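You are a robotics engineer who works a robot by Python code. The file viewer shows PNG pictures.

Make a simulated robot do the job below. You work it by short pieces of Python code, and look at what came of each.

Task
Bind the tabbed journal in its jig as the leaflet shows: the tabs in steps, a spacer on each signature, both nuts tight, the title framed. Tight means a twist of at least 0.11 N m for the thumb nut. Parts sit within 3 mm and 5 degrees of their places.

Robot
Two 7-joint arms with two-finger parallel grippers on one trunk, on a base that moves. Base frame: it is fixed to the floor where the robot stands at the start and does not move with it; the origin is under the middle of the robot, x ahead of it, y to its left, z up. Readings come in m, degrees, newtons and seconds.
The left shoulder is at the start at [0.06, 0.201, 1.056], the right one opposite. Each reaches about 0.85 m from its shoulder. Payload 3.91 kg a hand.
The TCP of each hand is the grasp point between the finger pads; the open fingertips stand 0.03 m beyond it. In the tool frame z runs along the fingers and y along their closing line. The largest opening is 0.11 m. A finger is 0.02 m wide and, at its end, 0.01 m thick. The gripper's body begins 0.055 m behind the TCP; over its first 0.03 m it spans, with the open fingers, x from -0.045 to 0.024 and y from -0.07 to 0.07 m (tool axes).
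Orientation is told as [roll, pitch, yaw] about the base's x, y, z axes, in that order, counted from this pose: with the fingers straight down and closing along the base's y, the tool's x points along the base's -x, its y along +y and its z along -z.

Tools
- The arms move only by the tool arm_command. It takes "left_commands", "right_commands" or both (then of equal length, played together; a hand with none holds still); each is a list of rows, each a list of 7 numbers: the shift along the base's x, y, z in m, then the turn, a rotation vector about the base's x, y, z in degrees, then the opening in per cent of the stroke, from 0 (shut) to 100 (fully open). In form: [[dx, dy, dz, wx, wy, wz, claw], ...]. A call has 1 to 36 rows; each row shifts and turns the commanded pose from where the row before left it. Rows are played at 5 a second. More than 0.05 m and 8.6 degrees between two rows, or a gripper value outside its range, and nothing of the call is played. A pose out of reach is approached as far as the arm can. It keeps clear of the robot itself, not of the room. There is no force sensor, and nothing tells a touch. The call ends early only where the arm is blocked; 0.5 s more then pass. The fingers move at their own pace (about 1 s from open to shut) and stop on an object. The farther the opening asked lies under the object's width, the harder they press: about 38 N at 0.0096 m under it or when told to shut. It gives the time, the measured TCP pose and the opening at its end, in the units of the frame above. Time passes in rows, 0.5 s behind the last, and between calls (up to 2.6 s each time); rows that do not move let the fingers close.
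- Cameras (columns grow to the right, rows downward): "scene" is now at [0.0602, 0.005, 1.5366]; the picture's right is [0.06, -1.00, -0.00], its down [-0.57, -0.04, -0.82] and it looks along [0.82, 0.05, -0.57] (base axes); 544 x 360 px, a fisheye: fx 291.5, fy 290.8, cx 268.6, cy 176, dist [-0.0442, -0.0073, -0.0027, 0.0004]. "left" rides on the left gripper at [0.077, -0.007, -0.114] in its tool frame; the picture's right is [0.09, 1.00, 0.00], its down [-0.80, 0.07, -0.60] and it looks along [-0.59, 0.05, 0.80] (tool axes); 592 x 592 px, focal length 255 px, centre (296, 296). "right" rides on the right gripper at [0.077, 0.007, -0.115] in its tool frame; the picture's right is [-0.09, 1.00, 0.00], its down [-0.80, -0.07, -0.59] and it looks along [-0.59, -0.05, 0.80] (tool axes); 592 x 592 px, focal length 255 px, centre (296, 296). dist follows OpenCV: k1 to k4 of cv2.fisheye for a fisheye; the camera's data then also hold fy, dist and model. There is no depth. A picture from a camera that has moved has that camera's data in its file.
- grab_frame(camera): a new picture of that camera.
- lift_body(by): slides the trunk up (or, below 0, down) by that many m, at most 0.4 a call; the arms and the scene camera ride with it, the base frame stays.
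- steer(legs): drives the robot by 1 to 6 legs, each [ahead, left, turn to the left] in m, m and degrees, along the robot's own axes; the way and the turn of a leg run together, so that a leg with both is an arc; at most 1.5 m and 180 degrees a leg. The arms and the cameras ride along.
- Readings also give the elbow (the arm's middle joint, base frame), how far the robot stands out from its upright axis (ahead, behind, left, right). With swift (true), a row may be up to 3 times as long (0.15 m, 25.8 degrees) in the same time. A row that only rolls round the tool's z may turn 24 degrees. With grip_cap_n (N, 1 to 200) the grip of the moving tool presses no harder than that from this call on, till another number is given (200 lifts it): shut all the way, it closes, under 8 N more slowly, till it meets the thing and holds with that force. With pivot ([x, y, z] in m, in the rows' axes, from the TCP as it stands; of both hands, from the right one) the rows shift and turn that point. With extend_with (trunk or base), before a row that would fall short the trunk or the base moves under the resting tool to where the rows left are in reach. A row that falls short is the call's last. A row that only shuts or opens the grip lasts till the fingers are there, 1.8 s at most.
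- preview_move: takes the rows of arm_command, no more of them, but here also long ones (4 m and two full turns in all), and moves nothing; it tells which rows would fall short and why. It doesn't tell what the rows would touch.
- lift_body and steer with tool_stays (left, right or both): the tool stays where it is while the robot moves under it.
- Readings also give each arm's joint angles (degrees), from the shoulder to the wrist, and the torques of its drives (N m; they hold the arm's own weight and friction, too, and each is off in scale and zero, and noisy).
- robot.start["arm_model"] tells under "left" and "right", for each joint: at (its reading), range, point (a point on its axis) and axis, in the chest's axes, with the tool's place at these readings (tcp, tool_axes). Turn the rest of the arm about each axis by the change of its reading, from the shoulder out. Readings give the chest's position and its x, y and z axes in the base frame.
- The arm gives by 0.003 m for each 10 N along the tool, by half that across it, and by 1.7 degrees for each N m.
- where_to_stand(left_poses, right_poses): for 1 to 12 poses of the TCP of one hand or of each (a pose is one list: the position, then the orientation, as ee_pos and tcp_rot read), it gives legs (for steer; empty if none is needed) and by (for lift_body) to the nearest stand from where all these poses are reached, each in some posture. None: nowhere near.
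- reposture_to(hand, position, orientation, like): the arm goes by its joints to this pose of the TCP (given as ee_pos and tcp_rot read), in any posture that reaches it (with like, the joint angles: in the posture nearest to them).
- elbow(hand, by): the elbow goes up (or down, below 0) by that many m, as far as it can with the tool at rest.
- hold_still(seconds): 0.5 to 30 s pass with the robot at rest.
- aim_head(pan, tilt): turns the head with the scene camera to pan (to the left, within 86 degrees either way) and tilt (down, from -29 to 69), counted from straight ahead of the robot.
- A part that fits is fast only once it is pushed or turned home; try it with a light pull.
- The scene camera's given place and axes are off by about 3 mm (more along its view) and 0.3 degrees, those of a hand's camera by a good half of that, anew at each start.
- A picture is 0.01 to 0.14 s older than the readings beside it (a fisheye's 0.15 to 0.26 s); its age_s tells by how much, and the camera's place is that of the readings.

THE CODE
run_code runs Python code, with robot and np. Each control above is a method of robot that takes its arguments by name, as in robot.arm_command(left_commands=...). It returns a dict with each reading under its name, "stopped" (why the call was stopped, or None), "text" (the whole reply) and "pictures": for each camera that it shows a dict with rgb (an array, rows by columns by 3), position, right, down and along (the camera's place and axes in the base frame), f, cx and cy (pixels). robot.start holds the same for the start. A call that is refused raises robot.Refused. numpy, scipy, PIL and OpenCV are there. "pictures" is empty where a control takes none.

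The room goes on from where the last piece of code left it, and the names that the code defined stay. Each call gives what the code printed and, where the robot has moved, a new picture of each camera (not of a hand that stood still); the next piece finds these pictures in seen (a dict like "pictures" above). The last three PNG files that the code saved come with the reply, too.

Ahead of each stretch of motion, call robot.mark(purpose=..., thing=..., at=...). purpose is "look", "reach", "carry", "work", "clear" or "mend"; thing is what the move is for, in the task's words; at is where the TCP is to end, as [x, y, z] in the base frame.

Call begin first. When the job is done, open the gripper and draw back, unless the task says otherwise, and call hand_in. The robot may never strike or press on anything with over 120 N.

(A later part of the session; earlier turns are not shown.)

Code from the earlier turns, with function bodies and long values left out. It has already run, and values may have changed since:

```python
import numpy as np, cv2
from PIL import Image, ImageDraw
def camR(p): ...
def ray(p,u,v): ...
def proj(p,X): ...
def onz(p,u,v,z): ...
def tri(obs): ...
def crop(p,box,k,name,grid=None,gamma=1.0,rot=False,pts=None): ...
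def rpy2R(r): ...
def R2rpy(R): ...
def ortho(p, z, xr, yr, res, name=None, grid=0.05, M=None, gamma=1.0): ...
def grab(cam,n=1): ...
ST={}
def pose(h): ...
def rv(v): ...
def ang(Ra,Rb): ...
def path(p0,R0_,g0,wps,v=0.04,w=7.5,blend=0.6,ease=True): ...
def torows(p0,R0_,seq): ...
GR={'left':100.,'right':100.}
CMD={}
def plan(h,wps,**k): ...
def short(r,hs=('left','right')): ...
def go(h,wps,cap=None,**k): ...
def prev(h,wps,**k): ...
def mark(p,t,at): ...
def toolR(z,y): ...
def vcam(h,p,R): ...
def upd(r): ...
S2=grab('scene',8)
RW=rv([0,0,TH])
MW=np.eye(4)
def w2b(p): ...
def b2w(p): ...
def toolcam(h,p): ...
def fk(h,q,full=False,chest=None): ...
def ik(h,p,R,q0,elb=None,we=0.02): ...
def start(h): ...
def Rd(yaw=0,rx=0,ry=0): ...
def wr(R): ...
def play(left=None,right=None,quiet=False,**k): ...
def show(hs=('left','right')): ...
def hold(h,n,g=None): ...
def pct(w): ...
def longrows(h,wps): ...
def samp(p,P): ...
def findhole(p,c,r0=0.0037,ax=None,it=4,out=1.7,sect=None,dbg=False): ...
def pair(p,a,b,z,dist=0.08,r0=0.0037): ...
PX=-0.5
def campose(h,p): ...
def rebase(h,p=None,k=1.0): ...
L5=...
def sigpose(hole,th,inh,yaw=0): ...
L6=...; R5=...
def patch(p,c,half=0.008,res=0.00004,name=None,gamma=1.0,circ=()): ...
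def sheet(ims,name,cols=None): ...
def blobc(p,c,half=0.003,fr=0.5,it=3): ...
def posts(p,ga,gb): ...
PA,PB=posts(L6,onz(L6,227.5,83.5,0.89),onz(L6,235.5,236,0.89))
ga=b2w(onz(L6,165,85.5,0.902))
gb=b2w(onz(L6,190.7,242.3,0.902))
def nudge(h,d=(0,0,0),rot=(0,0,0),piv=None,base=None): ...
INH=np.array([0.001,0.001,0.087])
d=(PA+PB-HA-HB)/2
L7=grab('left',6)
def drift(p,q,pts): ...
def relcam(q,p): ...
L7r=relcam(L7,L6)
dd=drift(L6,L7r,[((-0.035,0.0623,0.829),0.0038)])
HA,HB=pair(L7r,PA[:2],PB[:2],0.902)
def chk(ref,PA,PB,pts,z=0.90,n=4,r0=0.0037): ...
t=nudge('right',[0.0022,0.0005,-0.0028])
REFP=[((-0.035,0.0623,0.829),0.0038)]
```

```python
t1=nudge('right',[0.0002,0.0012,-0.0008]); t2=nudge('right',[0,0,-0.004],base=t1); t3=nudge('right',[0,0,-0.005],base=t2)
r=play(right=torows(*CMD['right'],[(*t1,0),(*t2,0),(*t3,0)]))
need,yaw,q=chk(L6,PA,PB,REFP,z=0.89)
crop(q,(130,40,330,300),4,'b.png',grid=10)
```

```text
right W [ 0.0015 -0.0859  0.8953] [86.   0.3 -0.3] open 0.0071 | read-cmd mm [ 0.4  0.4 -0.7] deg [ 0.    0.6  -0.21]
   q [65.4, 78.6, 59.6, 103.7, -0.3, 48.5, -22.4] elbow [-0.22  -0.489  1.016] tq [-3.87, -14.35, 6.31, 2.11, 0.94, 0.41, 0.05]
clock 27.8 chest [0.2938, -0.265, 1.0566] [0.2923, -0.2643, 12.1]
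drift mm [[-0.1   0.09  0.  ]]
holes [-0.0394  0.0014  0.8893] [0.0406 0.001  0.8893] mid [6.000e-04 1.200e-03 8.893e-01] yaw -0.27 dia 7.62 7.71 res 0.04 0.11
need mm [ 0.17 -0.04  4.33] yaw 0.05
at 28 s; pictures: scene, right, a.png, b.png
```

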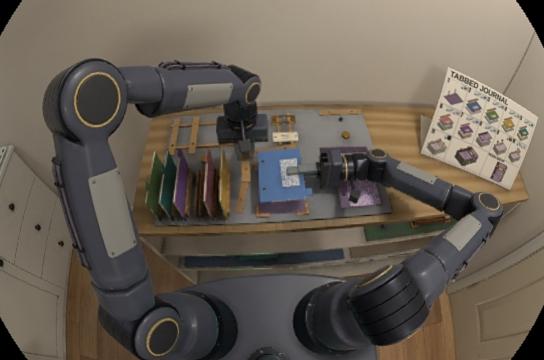

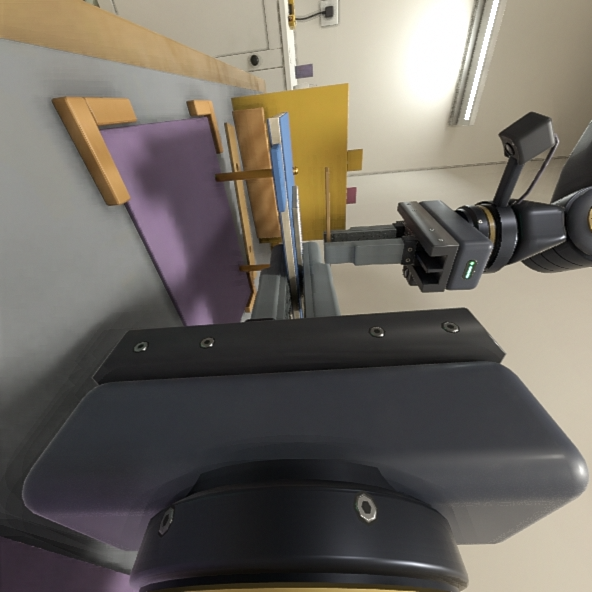

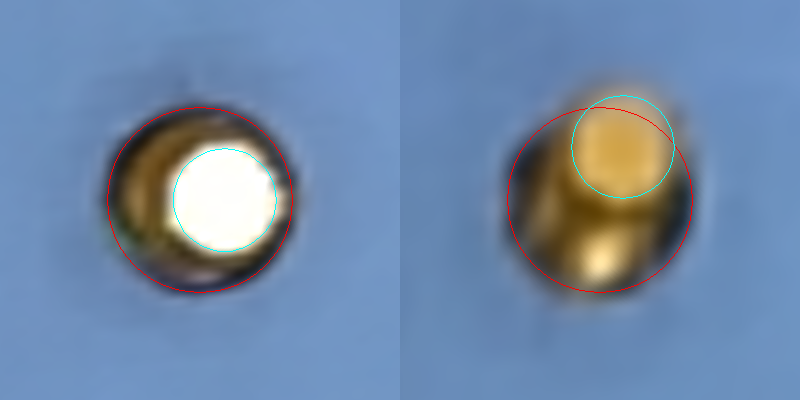

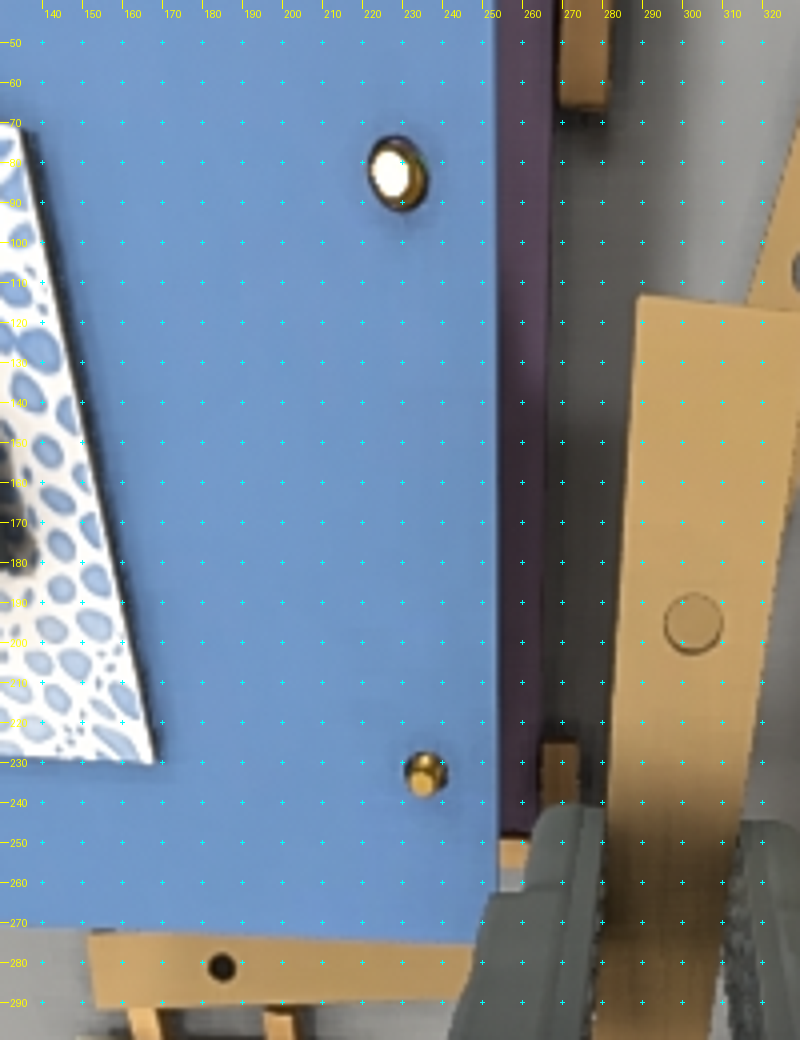

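```python
MAT=0.8275
def lay_sig(hnow,h,op,thnow=4,th=12,out=0.062,th2=27,name='signature'):
    t1=nudge('right',[0,0.0002,h-hnow],[-(th-thnow),0,0],INH+[0,-0.002,0])
    mark('carry',name,t1[0])
    rows=plan('right',[(*t1,0)],v=0.008,w=3)
    r=play(right=rows)
    return t1
t1=lay_sig(0.8893-MAT,0.033,0.046,name='blue signature')
q=relcam(grab('left',3),L6); pair(q,PA[:2],PB[:2],0.86)
crop(q,(130,40,330,300),4,'b.png',grid=10)
```

```text
right W [ 0.0026 -0.0824  0.88  ] [77.9  0.1 -0.3] open 0.0071 | read-cmd mm [1.5 1.9 0.8] deg [-0.1   0.41 -0.25]
   q [62.9, 74.8, 57.5, 104.8, -4.2, 44.3, -19.0] elbow [-0.206 -0.485  1.04 ] tq [-3.54, -14.35, 6.58, 1.72, 0.93, 0.33, 0.01]
clock 29.2 chest [0.2938, -0.265, 1.0568] [0.2923, -0.2643, 12.1]
holes [-0.0385  0.0029  0.8612] [0.0415 0.0026 0.8612] mid [0.0015 0.0028 0.8612] yaw -0.22 dia 7.85 7.73 res 0.14 0.16
at 29 s; pictures: scene, right, b.png
```

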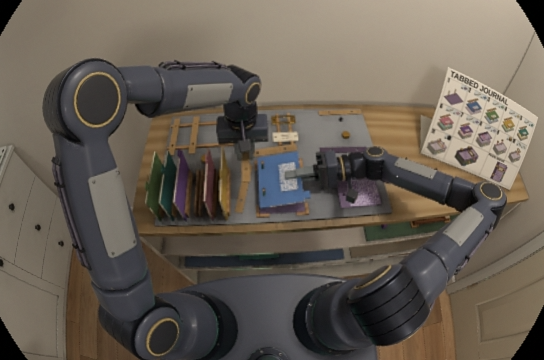

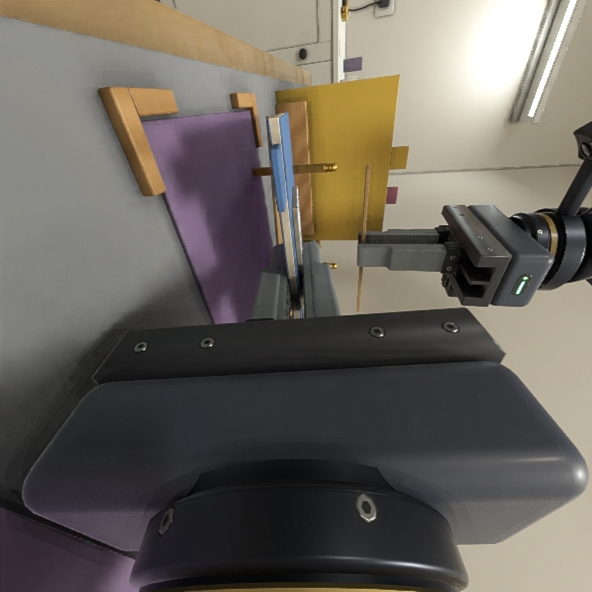

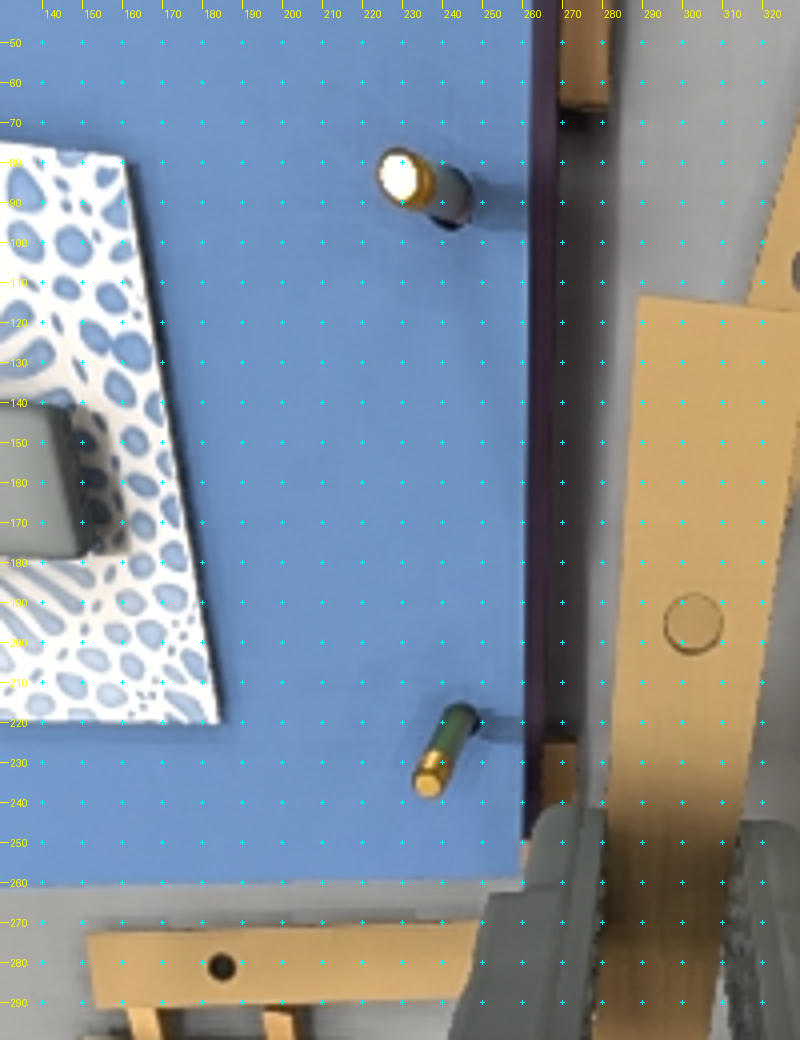

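```python
def release_rows(op,out=0.058,dth=15,dz=-0.002):
    tip=np.array([0,-op/2,0.03])
    t2=nudge('right',[0,-out*0.5,dz],[-dth*0.8,0,0],tip)
    t3=nudge('right',[0,-out,dz],[-dth,0,0],tip)
    t4=nudge('right',[0,-0.02,0.03],base=t3)
    g=pct(op)
    rows=hold('right',1,g); GR['right']=g
    rows+=plan('right',[(*t2,g),(*t3,g),(*t4,g,0.03)],v=0.014,w=5)
    return rows,t4
rows,t4=release_rows(0.046)
mark('clear','blue signature',t4[0])
r=play(right=rows)
L8=grab('left',6); R6=grab('right',4)
crop(R6,(100,20,400,320),3.5,'a.png',grid=20)
```

```text
right W [ 0.0015 -0.152   0.9135] [63.2  0.2 -0.6] open 0.0461 | read-cmd mm [0.4 2.  1. ] deg [ 0.2   0.51 -0.63]
   q [64.8, 56.2, 57.6, 105.9, -4.5, 50.2, -13.1] elbow [-0.237 -0.485  1.149] tq [-3.18, -14.3, 6.0, -0.96, 0.9, 0.36, -0.04]
clock 31.9 chest [0.2937, -0.2651, 1.0568] [0.2923, -0.2643, 12.1]
at 32 s; pictures: scene, right, a.png
```

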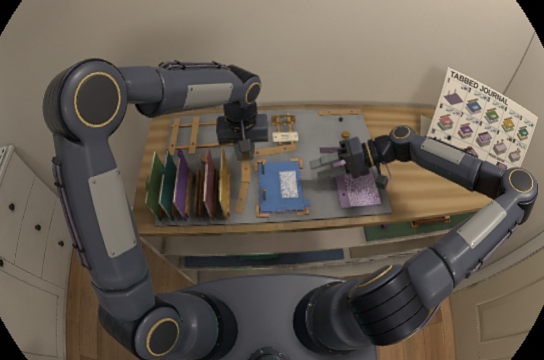

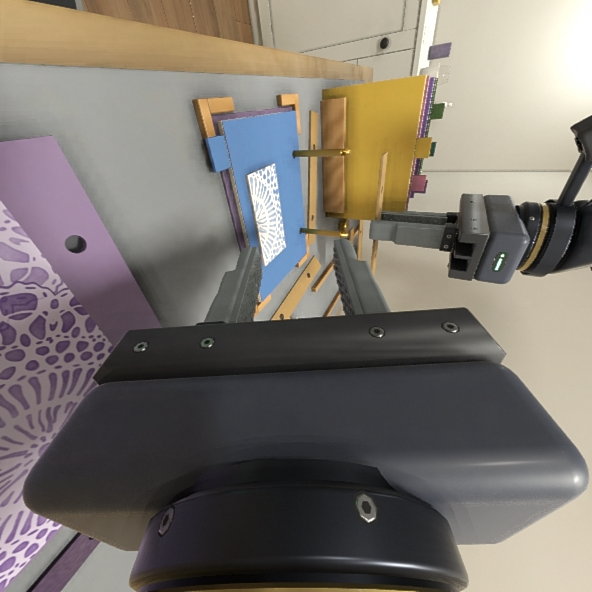

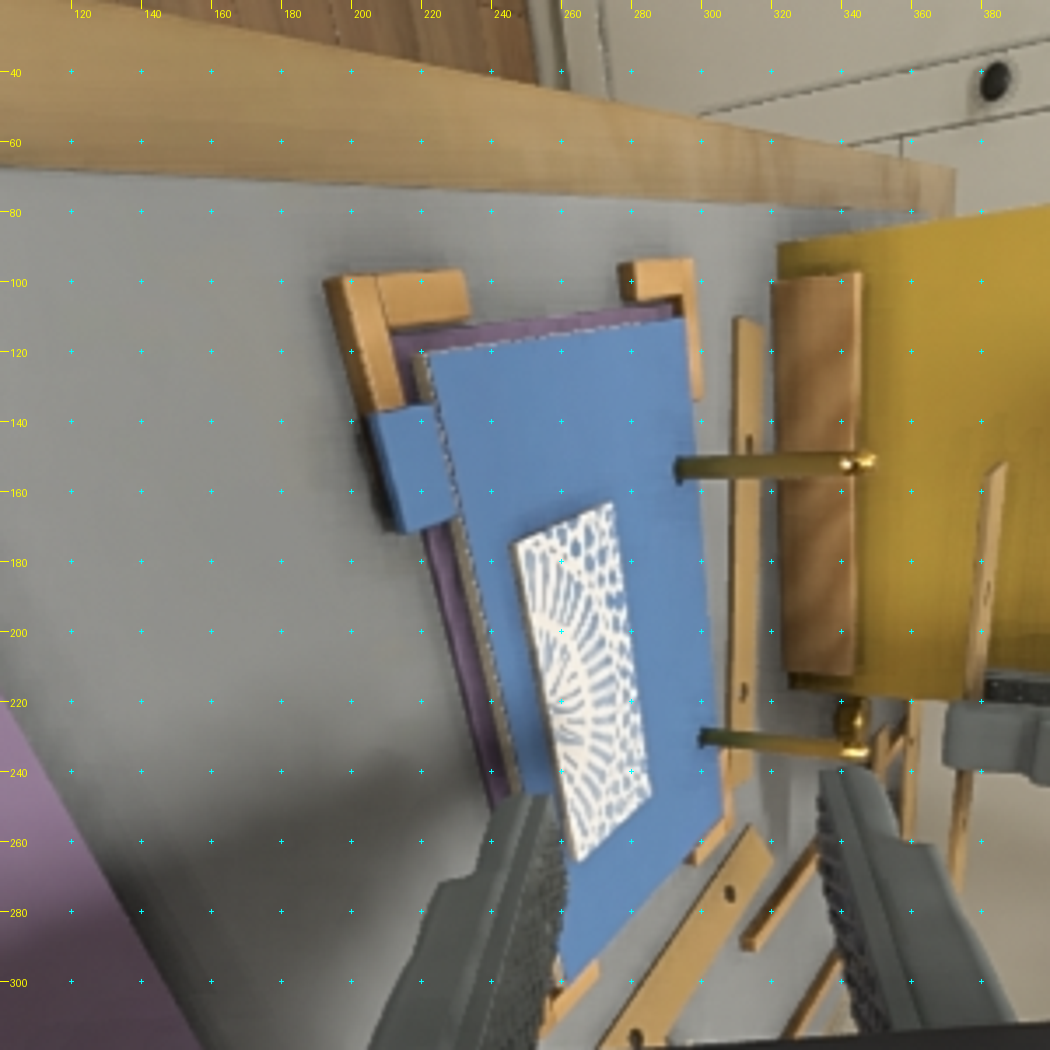

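```python
PA,PB=posts(L8,onz(L8,229,83.5,0.893),onz(L8,236.5,236,0.893))
SA,SB=pair(L8,(0.005,0.044),(0.085,0.044),0.916,r0=0.0038)
print(b2w(findhole(L8,w2b((-0.035,0.0623,0.829)),0.0038)[0]))
def inhand(h,p,Wpts):
    tp,tR=campose(h,p); return [tR.T@(w2b(x)-tp) for x in Wpts]
print(inhand('left',L8,[SA,SB]))
A5,B5=pair(L5,(0.06,0.457),(0.14,0.457),0.997); print(inhand('left',L5,[A5,B5]))
crop(L8,(30,0,380,330),3.5,'a.png',grid=20)
```

```text
posts [-0.0388  0.0012  0.8955] [4.120e-02 2.000e-04 8.955e-01] mid [1.200e-03 7.000e-04 8.955e-01] yaw -0.74 dia 4.10 4.19
holes [0.0045 0.0428 0.9173] [0.0845 0.0428 0.9173] mid [0.0445 0.0428 0.9173] yaw 0.01 dia 8.08 7.38 res 0.04 0.10
[-0.0350149   0.06230479  0.829     ]
[array([ 0.03995823, -0.00021262,  0.02445739]), array([-0.04004164, -0.00029696,  0.02434456])]
holes [0.0611 0.4573 0.9961] [0.1411 0.4573 0.9961] mid [0.1011 0.4573 0.9961] yaw 0.00 dia 7.66 7.53 res 0.04 0.09
[array([ 0.03956688, -0.0002287 ,  0.02506825]), array([-0.04043292, -0.00033727,  0.02492293])]
at 32 s; pictures: a.png
```

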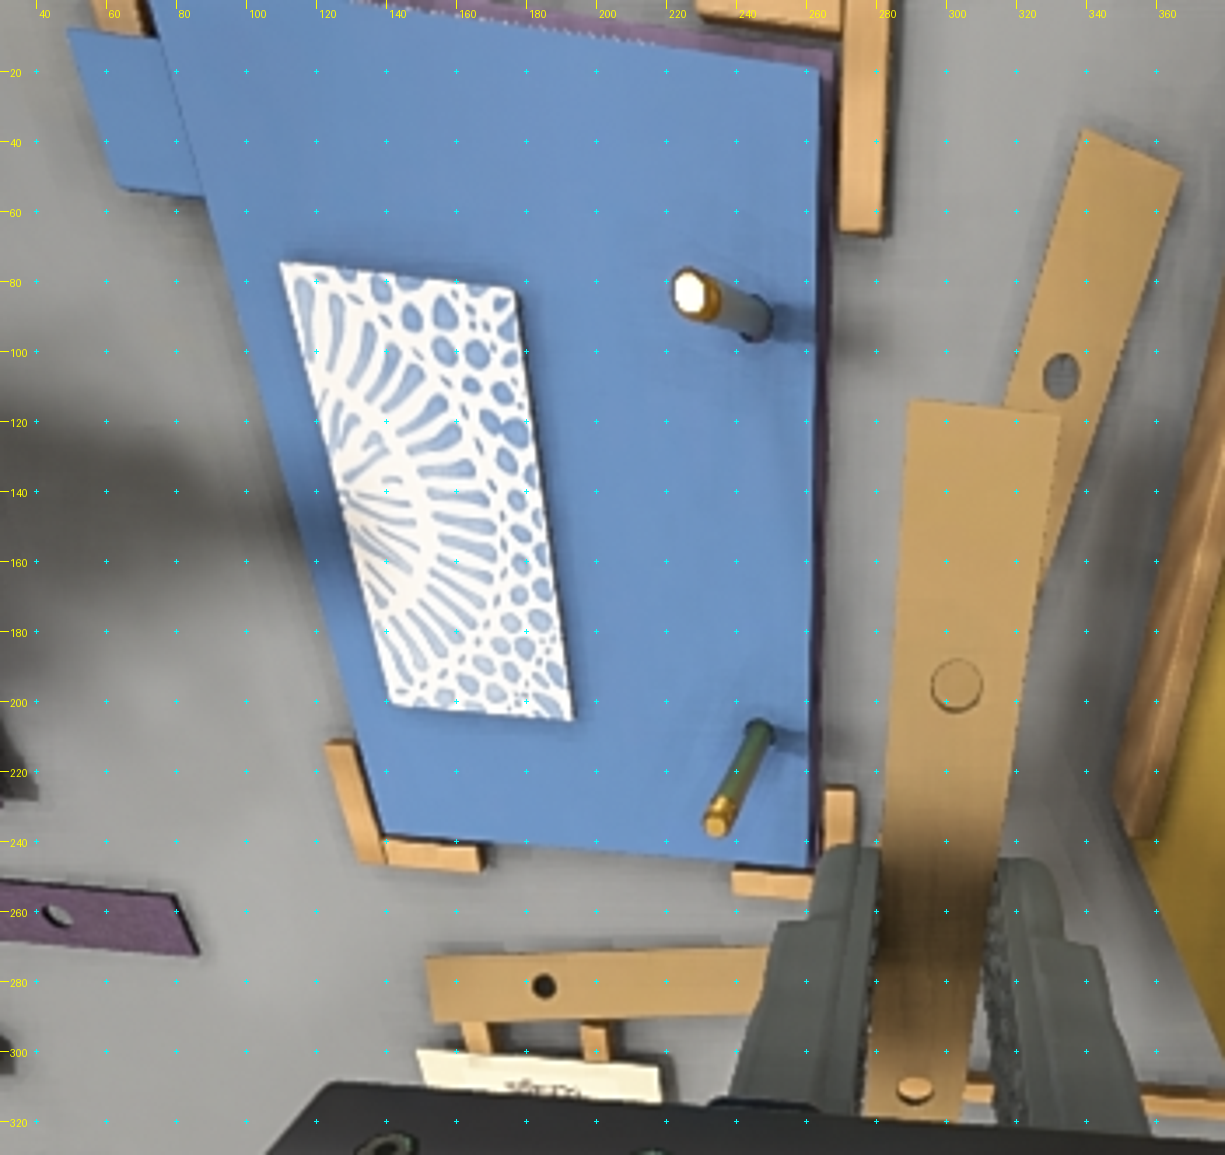

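```python
from scipy.optimize import minimize
def disc(p,c,r=0.002,ch=(1,1,0),sign=1,span=0.0012,dr=0.00045):
    """centre of a bright disc by its rim contrast"""
    c=np.array(c,float); t=np.linspace(0,2*np.pi,36,endpoint=False); D=np.cos(t)[:,None]*RW[:,0]+np.sin(t)[:,None]*RW[:,1]; ch=np.array(ch,float)
    g=np.arange(-span,span+1e-9,0.00005); Xg,Yg=np.meshgrid(g,g,indexing='ij')
    Cc=c+Xg[...,None]*RW[:,0]+Yg[...,None]*RW[:,1]
    vi=samp(p,Cc[:,:,None,:]+D*(r-dr))@ch; vo=samp(p,Cc[:,:,None,:]+D*(r+dr))@ch
    d=sign*(vi-vo); s=(np.sign(d)*np.sqrt(np.abs(d))).mean(-1)
    w=np.maximum(s-0.93*s.max(),0); 
    return c+(Xg*w).sum()/w.sum()*RW[:,0]+(Yg*w).sum()/w.sum()*RW[:,1], s.max()
def posts(p,ga,gb,name=None):
    C=p['position']; a,da=disc(p,disc(p,ga,span=0.002)[0]); b,db=disc(p,disc(p,gb,span=0.002)[0]); k=0.08/np.linalg.norm(a-b); a=C+(a-C)*k; b=C+(b-C)*k
    A_,B_=b2w(a),b2w(b); d=B_-A_
    print('posts',np.round(A_,4),np.round(B_,4),'mid',np.round((A_+B_)/2,4),'yaw %.2f'%np.degrees(np.arctan2(d[1],d[0])),'score %.1f %.1f'%(da,db))
    if name: sheet([patch(p,w2b(q),circ=[(w2b(q),0.002,'red')]) for q in (A_,B_)],name,2)
    return A_,B_
posts(L6,onz(L6,227.5,83.5,0.893),onz(L6,235.5,236,0.893),'a.png')
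PA,PB=posts(L8,onz(L8,227,83.5,0.893),onz(L8,234.8,235.8,0.893),'b.png')
```

```text
posts [-0.0391  0.0013  0.8938] [0.0409 0.0009 0.8938] mid [0.0009 0.0011 0.8938] yaw -0.23 score 16.6 12.8
posts [-0.0389  0.0009  0.8936] [4.110e-02 3.000e-04 8.936e-01] mid [1.100e-03 6.000e-04 8.936e-01] yaw -0.45 score 16.8 10.5
at 32 s; pictures: a.png, b.png
```

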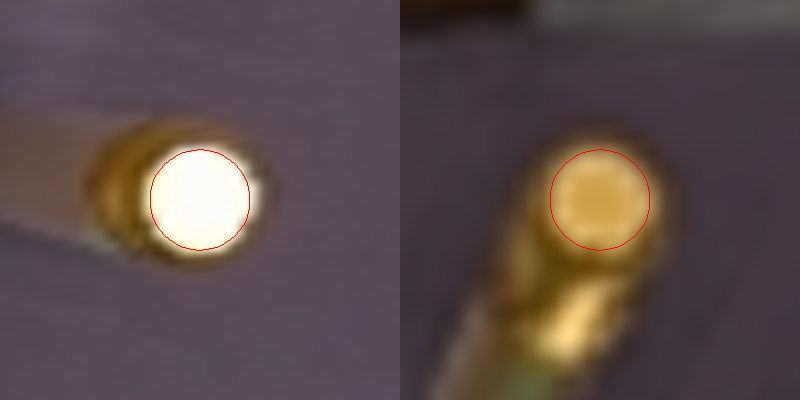

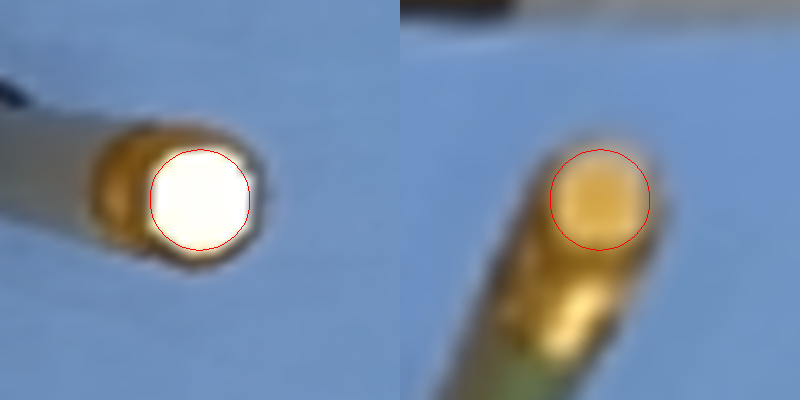

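```python
SPH=[np.array([0.03957,-0.00023,0.025]),np.array([-0.04043,-0.00034,0.025])]
def spacer_to(p,PA,PB,sph,gap=0.006,h='left'):
    tp,tR=campose(h,p); a,b=[b2w(tp+tR@x) for x in sph]
    yaw=np.degrees(np.arctan2((PB-PA)[1],0.08)-np.arctan2((b-a)[1],0.08)); d=(PA+PB-a-b)/2+[0,0,gap]
    return nudge(h,d,[0,0,yaw],(sph[0]+sph[1])/2)
t=spacer_to(L8,PA,PB,SPH)
mark('carry','spacer',t[0]-[0,0,0.05])
r=go('left',[(t[0]+[0,0,0.006],t[1],0),(*t,0,0.008)],v=0.02)
L9=grab('left',4); R7=grab('right',4)
tp,tR=campose('left',L9); a,b=[b2w(tp+tR@x) for x in SPH]; print(a,b,wr(tR))
HA,HB=pair(L9,a[:2],b[:2],a[2])
sheet([patch(L9,w2b(h_),circ=[(w2b(h_),0.0037,'red'),(w2b([h_[0],h_[1],h_[2]-0.006]),0.002,'cyan')]) for h_ in (a,b)],'a.png',2)
crop(R7,(290,100,390,320),5,'b.png',grid=10)
print(b2w(findhole(L9,w2b((-0.035,0.0623,0.829)),0.0038)[0]),b2w(findhole(L9,w2b((0.0434,0.0462,0.829)),0.0038)[0]))
```

```text
left W [-2.000e-04  1.400e-03  9.239e-01] [ 0.1  0.1 -0.3] open 0.0187 | read-cmd mm [-1.4 -1.4  1. ] deg [0.1  0.1  0.14]
   q [-30.2, 45.2, 3.6, 96.8, -24.7, 52.1, 49.4] elbow [-0.16   0.188  1.323] tq [-5.96, -12.43, 3.56, -3.41, -0.06, 0.15, 0.05]
clock 33.5 chest [0.2937, -0.2652, 1.0569] [0.2923, -0.2643, 12.1]
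[-0.03837336  0.00180079  0.89935459] [0.04162513 0.00131087 0.89923722] [ 0.07  0.08 -0.27]
holes [-0.0383  0.0018  0.8993] [0.0417 0.0014 0.8993] mid [0.0017 0.0016 0.8993] yaw -0.29 dia 7.61 7.61 res 0.04 0.09
[-0.03370809  0.06301968  0.829     ] [0.04611748 0.04599304 0.829     ]
at 33 s; pictures: scene, left, a.png, b.png
```

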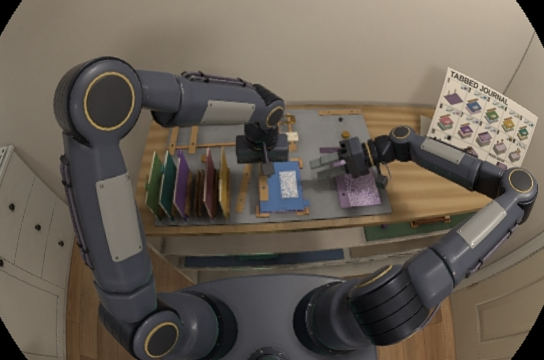

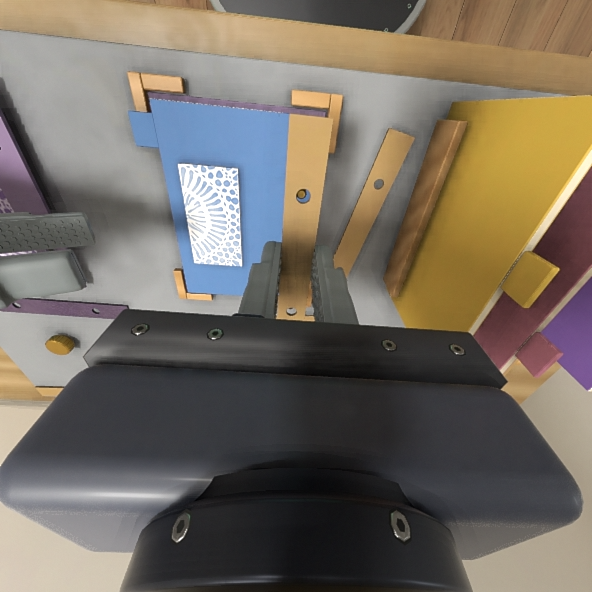

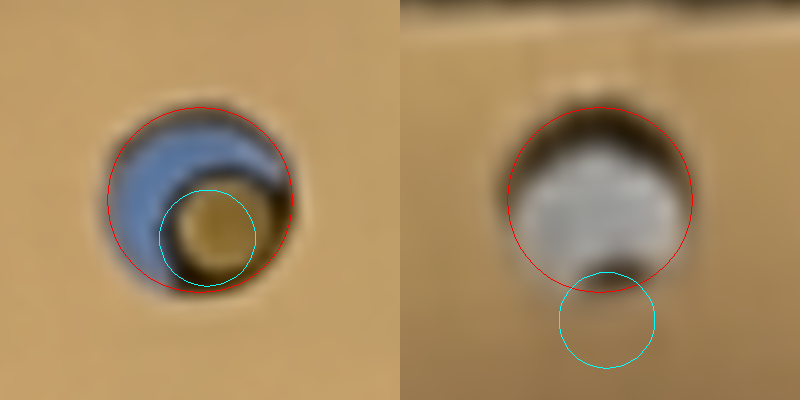

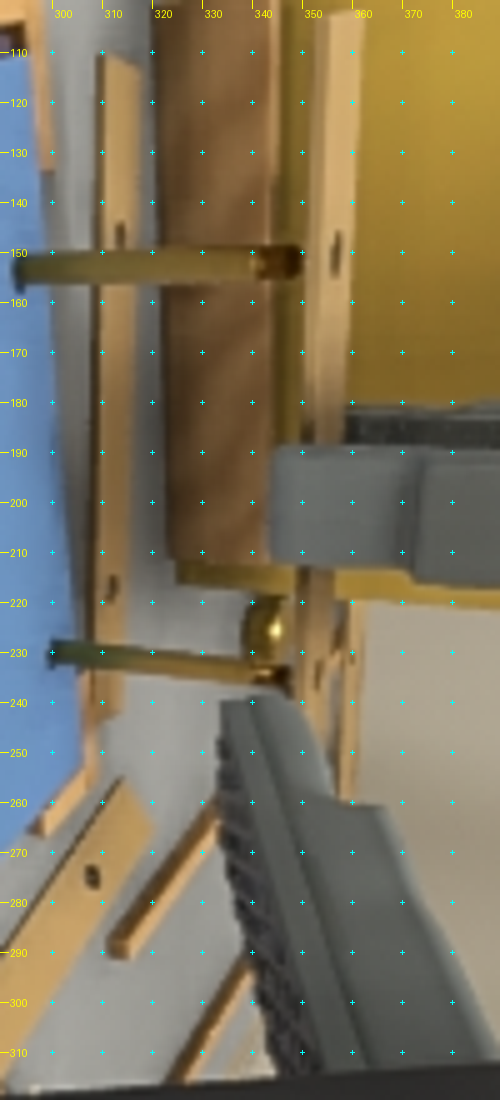

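```python
t1=nudge('left',[0.0004,-0.0005,-0.002]); t2=nudge('left',[0,0,-0.004],base=t1); t3=nudge('left',[0,0,-0.005],base=t2)
r=play(left=torows(*CMD['left'],[(*t1,0),(*t2,0),(*t3,0)]))
q=grab('left',2); tp,tR=campose('left',q); a,b=[b2w(tp+tR@x) for x in SPH]
HA,HB=pair(q,a[:2],b[:2],a[2]); print(a)
crop(q,(250,160,350,330),5,'a.png',grid=10)
```

```text
left W [0.0013 0.0033 0.9129] [ 0.1  0.1 -0.3] open 0.0187 | read-cmd mm [-0.3  1.   1. ] deg [0.1  0.1  0.14]
   q [-30.0, 46.3, 3.2, 97.0, -25.1, 50.7, 49.5] elbow [-0.16   0.189  1.316] tq [-5.21, -13.1, 3.52, -3.16, -0.13, 0.22, 0.03]
clock 34.3 chest [0.2937, -0.2653, 1.0569] [0.2923, -0.2643, 12.1]
holes [-0.0374  0.0027  0.8883] [0.0426 0.0021 0.8883] mid [0.0026 0.0024 0.8883] yaw -0.43 dia 7.77 7.83 res 0.03 0.15
[-0.0374232   0.00263871  0.88859809]
at 34 s; pictures: scene, left, a.png
```

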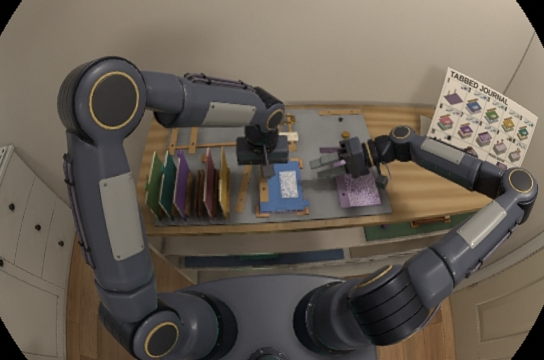

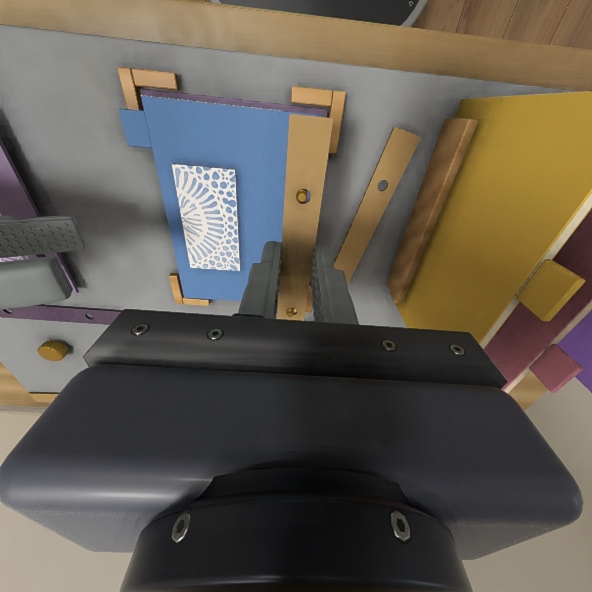

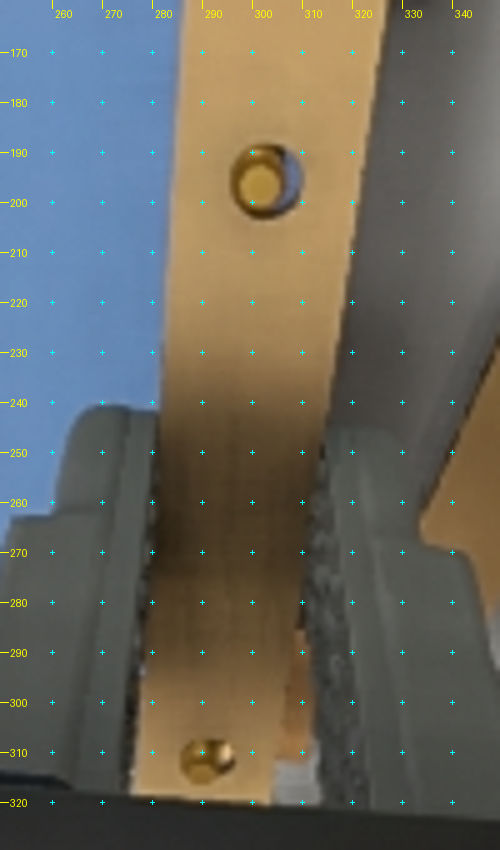

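```python
def seat_spacer(dz,dxy=(0,0),h='left',name='spacer'):
    t=nudge(h,[dxy[0],dxy[1],dz]); t0=nudge(h,[dxy[0],dxy[1],dz*0.25])
    mark('carry',name,t[0])
    rows=plan(h,[(*t0,0),(*t,0)],v=0.014)+hold(h,1,pct(0.031))
    return play(**{h:rows})
r=seat_spacer(-0.0467,(0,-0.0008))
R8=grab('right',3); crop(R8,(200,80,380,320),4,'a.png',grid=20)
```

```text
left W [0.0019 0.0049 0.8679] [ 0.2  0.2 -0.2] open 0.0301 | read-cmd mm [0.3 3.4 2.7] deg [0.2  0.2  0.24]
   q [-29.3, 51.8, 1.2, 97.9, -26.8, 44.1, 50.6] elbow [-0.136  0.171  1.298] tq [-7.03, -10.41, 4.93, -2.91, 0.34, -0.63, 0.07]
clock 36.0 chest [0.2927, -0.2651, 1.0566] [0.2923, -0.2642, 12.1]
at 36 s; pictures: scene, left, a.png
```

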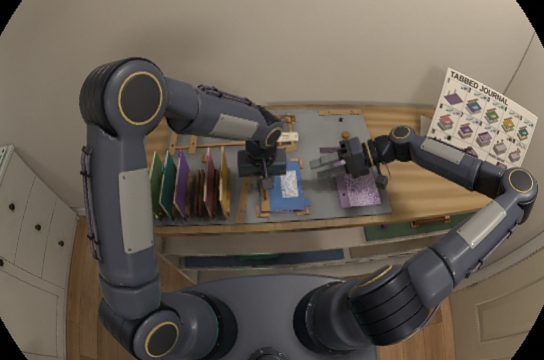

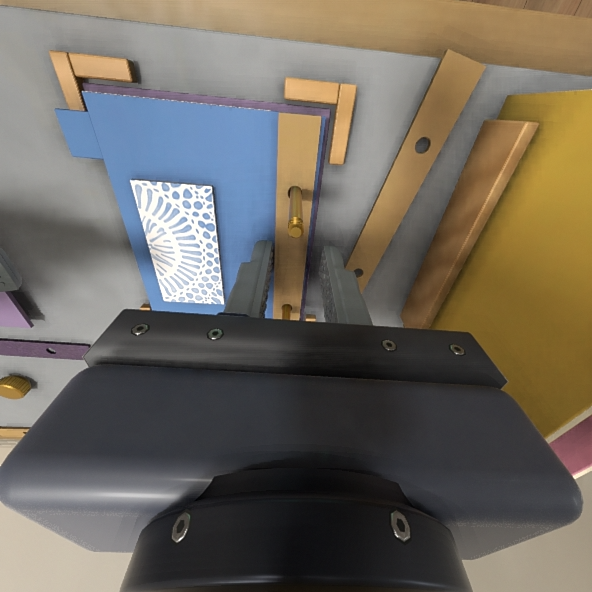

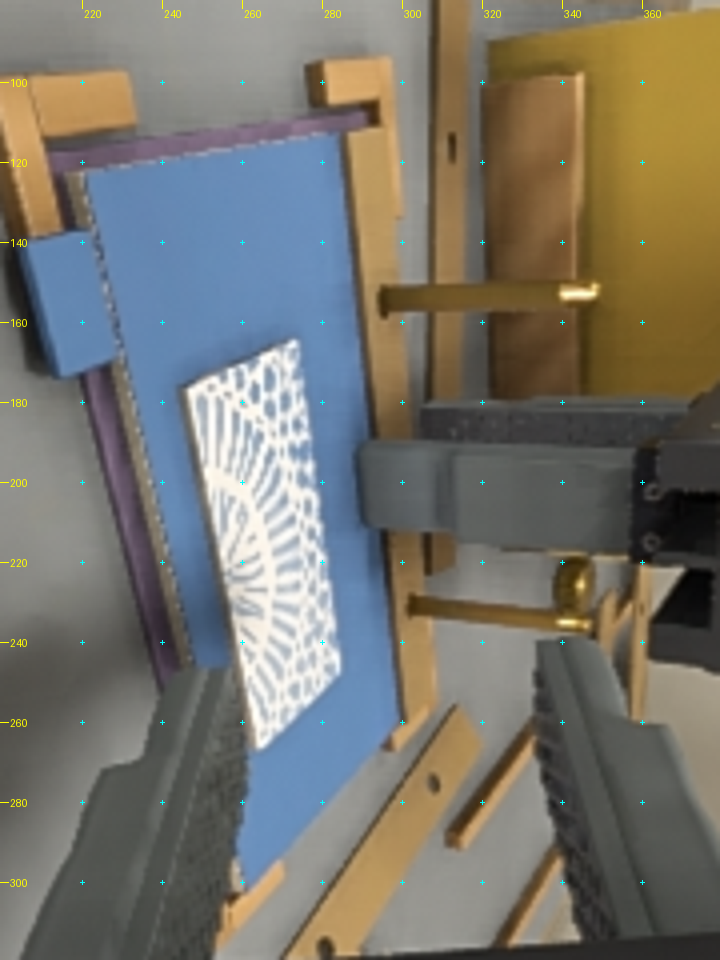

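```python
L10=grab('left',4); S3=grab('scene',6)
a=ortho(S2,0.83,(-0.15,0.30),(-0.38,0.36),0.0007,None,grid=0.05,M=MW); b=ortho(S3,0.83,(-0.15,0.30),(-0.38,0.36),0.0007,None,grid=0.05,M=MW)
sheet([a,b],'a.png',1)
ortho(L10,0.829,(-0.13,0.10),(-0.13,0.13),0.00025,'b.png',grid=0.02,M=MW)
ga=b2w(onz(L10,423,145,0.829)); gb=b2w(onz(L10,358,273,0.829)); print(ga,gb)
pair(L10,ga[:2],gb[:2],0.829)
print(b2w(campose('left',L10)[0]))
```

```text
[-0.06561859  0.06497     0.829     ] [0.0135235  0.04889344 0.829     ]
holes [-0.0654  0.0646  0.8298] [0.013  0.0488 0.8298] mid [-0.0262  0.0567  0.8298] yaw -11.34 dia 7.67 6.92 res 0.05 0.09
[0.00155092 0.00475238 0.86696451]
at 36 s; pictures: a.png, b.png
```

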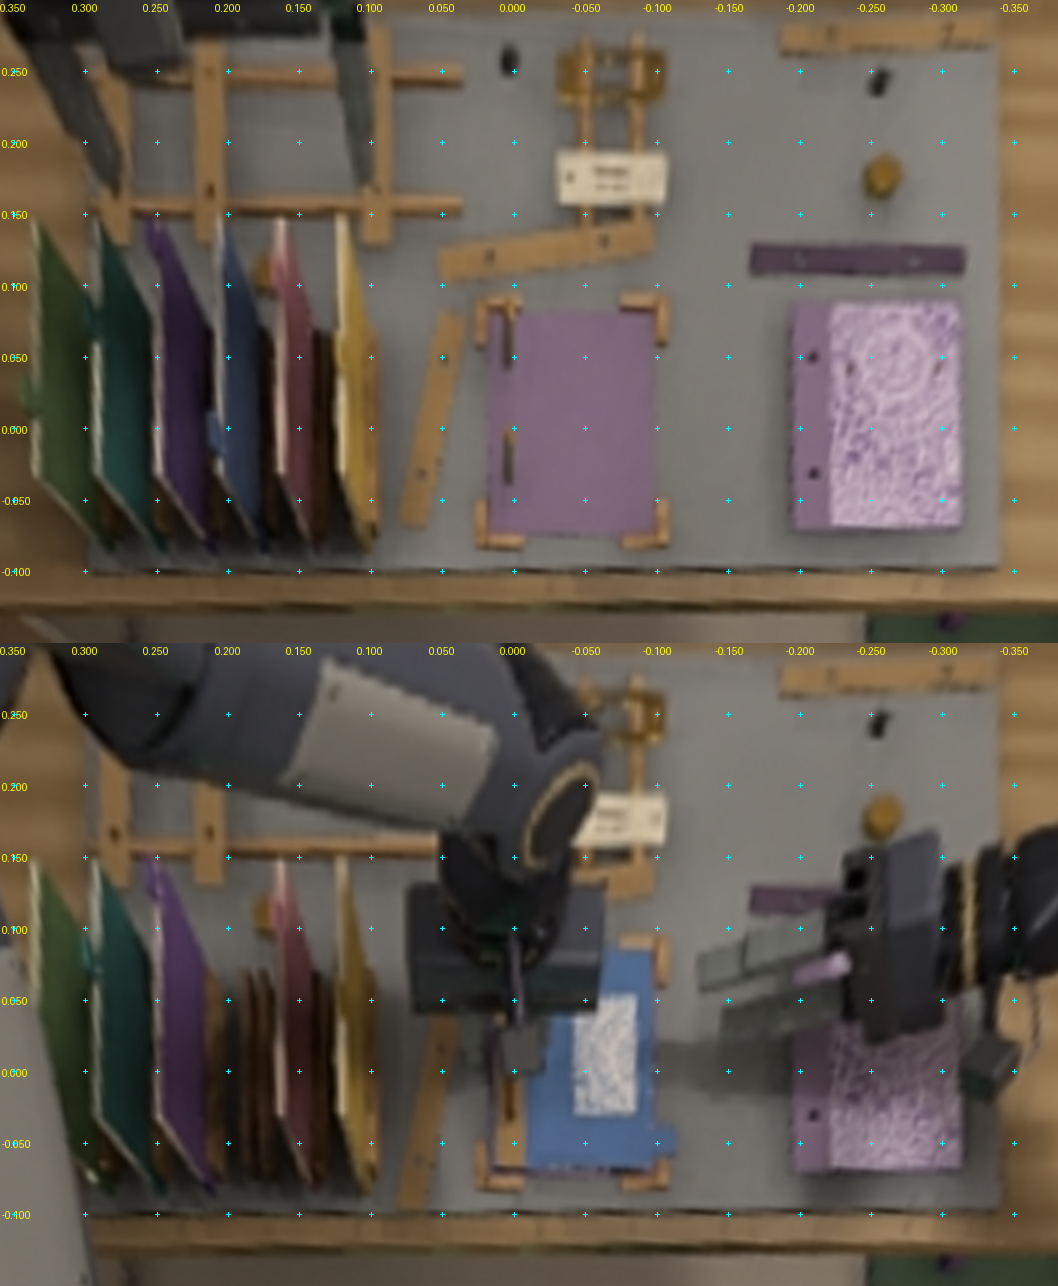

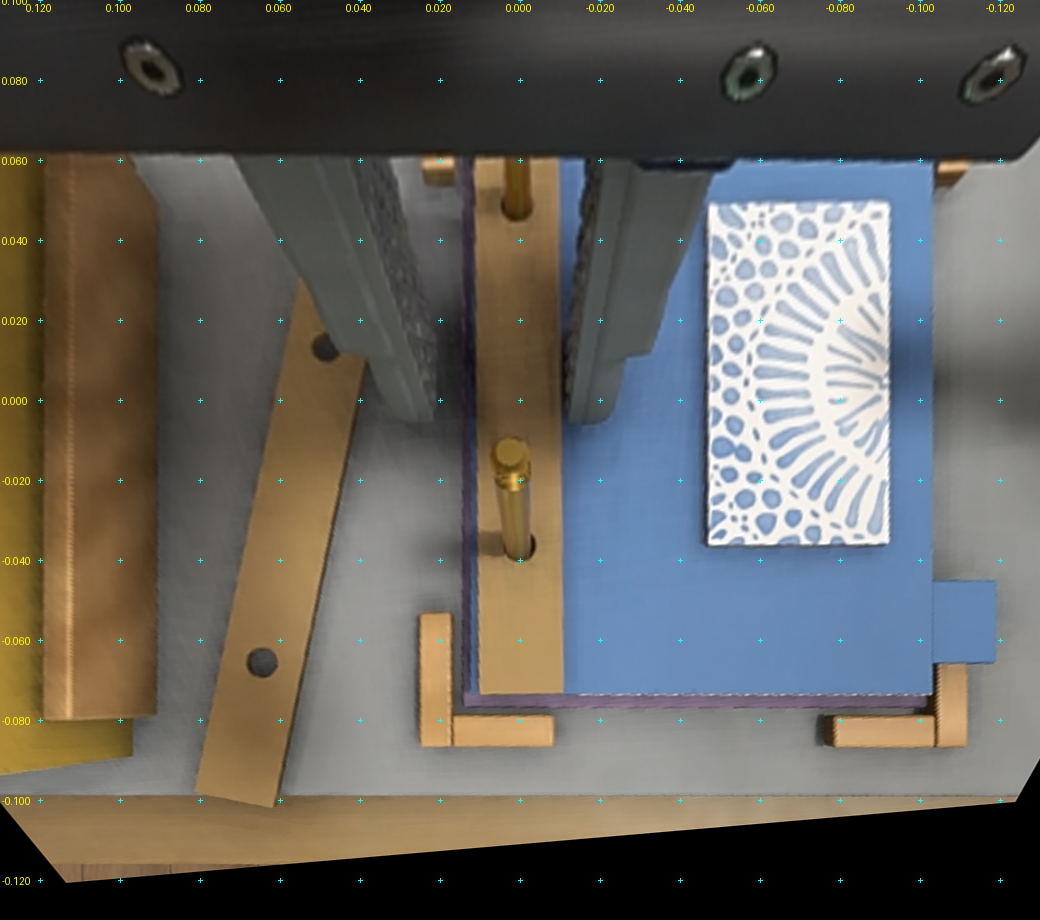

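```python
mark('reach','spacer',w2b([0.199,0.2065,0.865]))
c=b2w(CMD['left'][0])
r=go('left',[(w2b([c[0],c[1]+0.002,0.935]),Rd(),pct(0.036),0.03),(w2b([0.12,0.05,0.945]),Rd(),pct(0.036)),(w2b([0.199,0.2065,0.92]),Rd(),pct(0.036)),(w2b([0.199,0.2065,0.895]),Rd(),pct(0.036),0.02)])
L11=grab('left',3)
EA,EB=pair(L11,(0.158,0.2065),(0.238,0.2065),0.839)
pair(L11,(0.156,0.272),(0.236,0.272),0.839)
print(b2w(campose('left',L11)[0]),wr(campose('left',L11)[1]))
```

```text
left W [0.1991 0.2063 0.8975] [0.4 0.2 0.2] open 0.0358 | read-cmd mm [ 0.1 -0.2  2.5] deg [0.4 0.2 0.2]
   q [-2.5, 58.5, 2.8, 58.3, -24.8, 66.8, 13.8] elbow [-0.085  0.274  1.224] tq [-7.47, -17.66, 3.57, -4.19, -0.11, 0.14, 0.03]
clock 39.1 chest [0.2942, -0.2654, 1.0563] [0.2923, -0.2643, 12.1]
holes [0.1573 0.2072 0.8396] [0.2373 0.2071 0.8396] mid [0.1973 0.2071 0.8396] yaw -0.10 dia 7.26 7.56 res 0.04 0.08
holes [0.1563 0.2728 0.8398] [0.2363 0.2726 0.8398] mid [0.1963 0.2727 0.8398] yaw -0.12 dia 7.36 7.24 res 0.04 0.06
[0.19924404 0.20602086 0.89751576] [0.22 0.31 0.23]
at 39 s; pictures: scene, left
```

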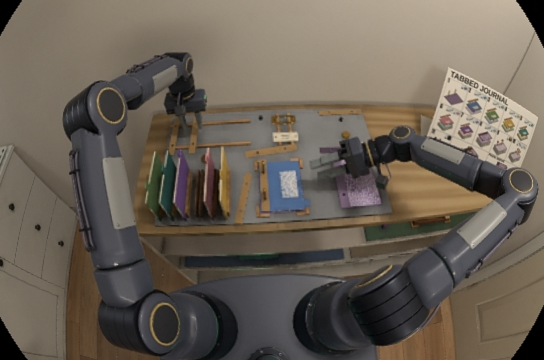

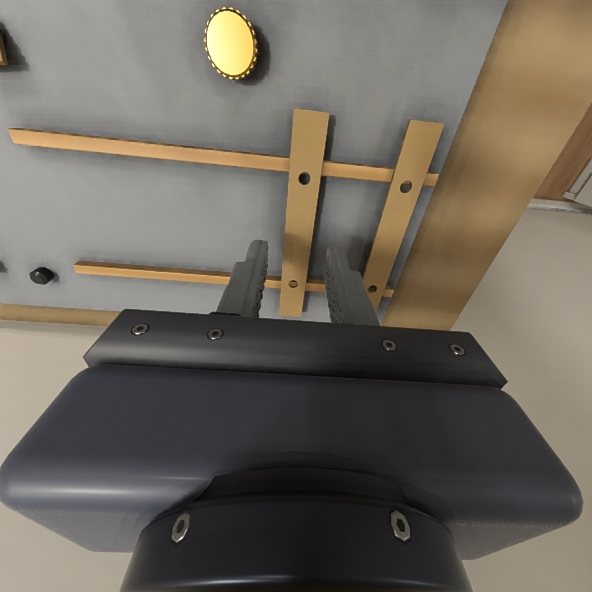

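```python
def grasp_strip_rows(h,p,A_,B_,dz=0.026,dx=0.002,op=0.034,cyaw=True):
    tp,tR=campose(h,p); tw=b2w(tp); m=(A_+B_)/2; u=(B_-A_)/np.linalg.norm(B_-A_)
    yaw=np.degrees(np.arctan2(u[1],u[0]))-wr(tR)[2]; yaw=(yaw+180)%360-180
    t=nudge(h,m+u*dx+[0,0,dz]-tw,[0,0,yaw if cyaw else 0])
    print('move',np.round((m+u*dx+[0,0,dz]-tw)*1000,1),round(yaw,2))
    return plan(h,[(*t,pct(op))],v=0.02)+[[0,0,0,0,0,0,0]],t
rows,t=grasp_strip_rows('left',L11,EA,EB)
mark('reach','spacer',t[0]); r=play(left=rows)
def to_rack(y,park,name,lift_first=True):
    c=b2w(CMD['left'][0])
    lr=plan('left',[(w2b([c[0],c[1],0.90]),None,0,0.03),(w2b([c[0]-0.015,c[1]+0.05,0.98]),Rd(),0),(w2b(park),Rd(),0)])
    g=pct(0.026)
    rr=plan('right',[(w2b([-0.005,-0.13,0.99]),Rd(rx=35),pct(0.04)),(w2b([-0.0145,0.03,1.04]),Rd(0.3),g),(w2b([-0.0145,y-0.04,1.03]),Rd(0.3),g),(w2b([-0.0145,y,1.0]),Rd(0.3),g,0.025)])
    n0=max(0,len(lr)-9); rr=hold('right',n0)+rr; lr+=[[0,0,0,0,0,0,0]]*(len(rr)-len(lr)); print(len(rr))
    pv=robot.preview_move(left_commands=lr,right_commands=rr); print(pv['text'])
    if pv['text'].startswith('every'):
        mark('reach',name,w2b([-0.0145,y,0.93])); return play(left=lr,right=rr)
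if 0.017<ST['left_opening']<0.021:
    to_rack(0.281,[0.08,0.58,1.02],'green signature')
    Rg=grab('right',4); Lp=grab('left',4)
    ortho(Rg,0.934,(-0.11,0.08),(0.17,0.36),0.0002,'a.png',grid=0.01,M=MW)
    print(b2w(campose('right',Rg)[0]),wr(campose('right',Rg)[1]),b2w(Rg['position']))
```

```text
move [  0.1   1.1 -31.9] -0.33
left W [0.199  0.209  0.8639] [ 0.3 -0.1 -0.2] open 0.019 | read-cmd mm [-0.   1.3  0.8] deg [ 0.3  -0.1   0.13]
   q [-1.4, 61.0, 2.2, 59.5, -25.3, 62.7, 13.6] elbow [-0.074  0.272  1.214] tq [-8.06, -17.7, 3.69, -4.07, -0.04, 0.23, 0.05]
clock 40.6 chest [0.2942, -0.2653, 1.0562] [0.2923, -0.2643, 12.1]
23
every row is in reach
left W [0.0778 0.5805 1.0232] [ 0.2 -0.1  0.1] open 0.019 | read-cmd mm [-2.2  0.5  3.2] deg [ 0.2 -0.1  0.1]
   q [31.3, 39.1, 0.6, 46.9, -17.8, 83.3, -31.2] elbow [-0.189  0.416  1.264] tq [-5.89, -17.12, 2.95, -5.08, -0.08, 0.25, 0.01]
right W [-0.013   0.2839  1.0007] [-0.2 -0.2 -0.2] open 0.026 | read-cmd mm [1.5 2.9 0.7] deg [-0.2 -0.2 -0.5]
   q [-42.6, 72.7, 31.7, 45.6, -40.9, 86.6, 69.4] elbow [-0.127 -0.009  1.223] tq [-4.08, -20.48, 3.16, -4.97, 0.1, 0.0, 0.01]
clock 46.3 chest [0.2935, -0.2619, 1.0559] [0.2923, -0.2643, 12.1]
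[-0.01304591  0.28360337  1.000538  ] [-0.16 -0.31 -0.11] [-0.09133821  0.29107604  1.1136    ]
at 46 s; pictures: scene, right, left, a.png
```

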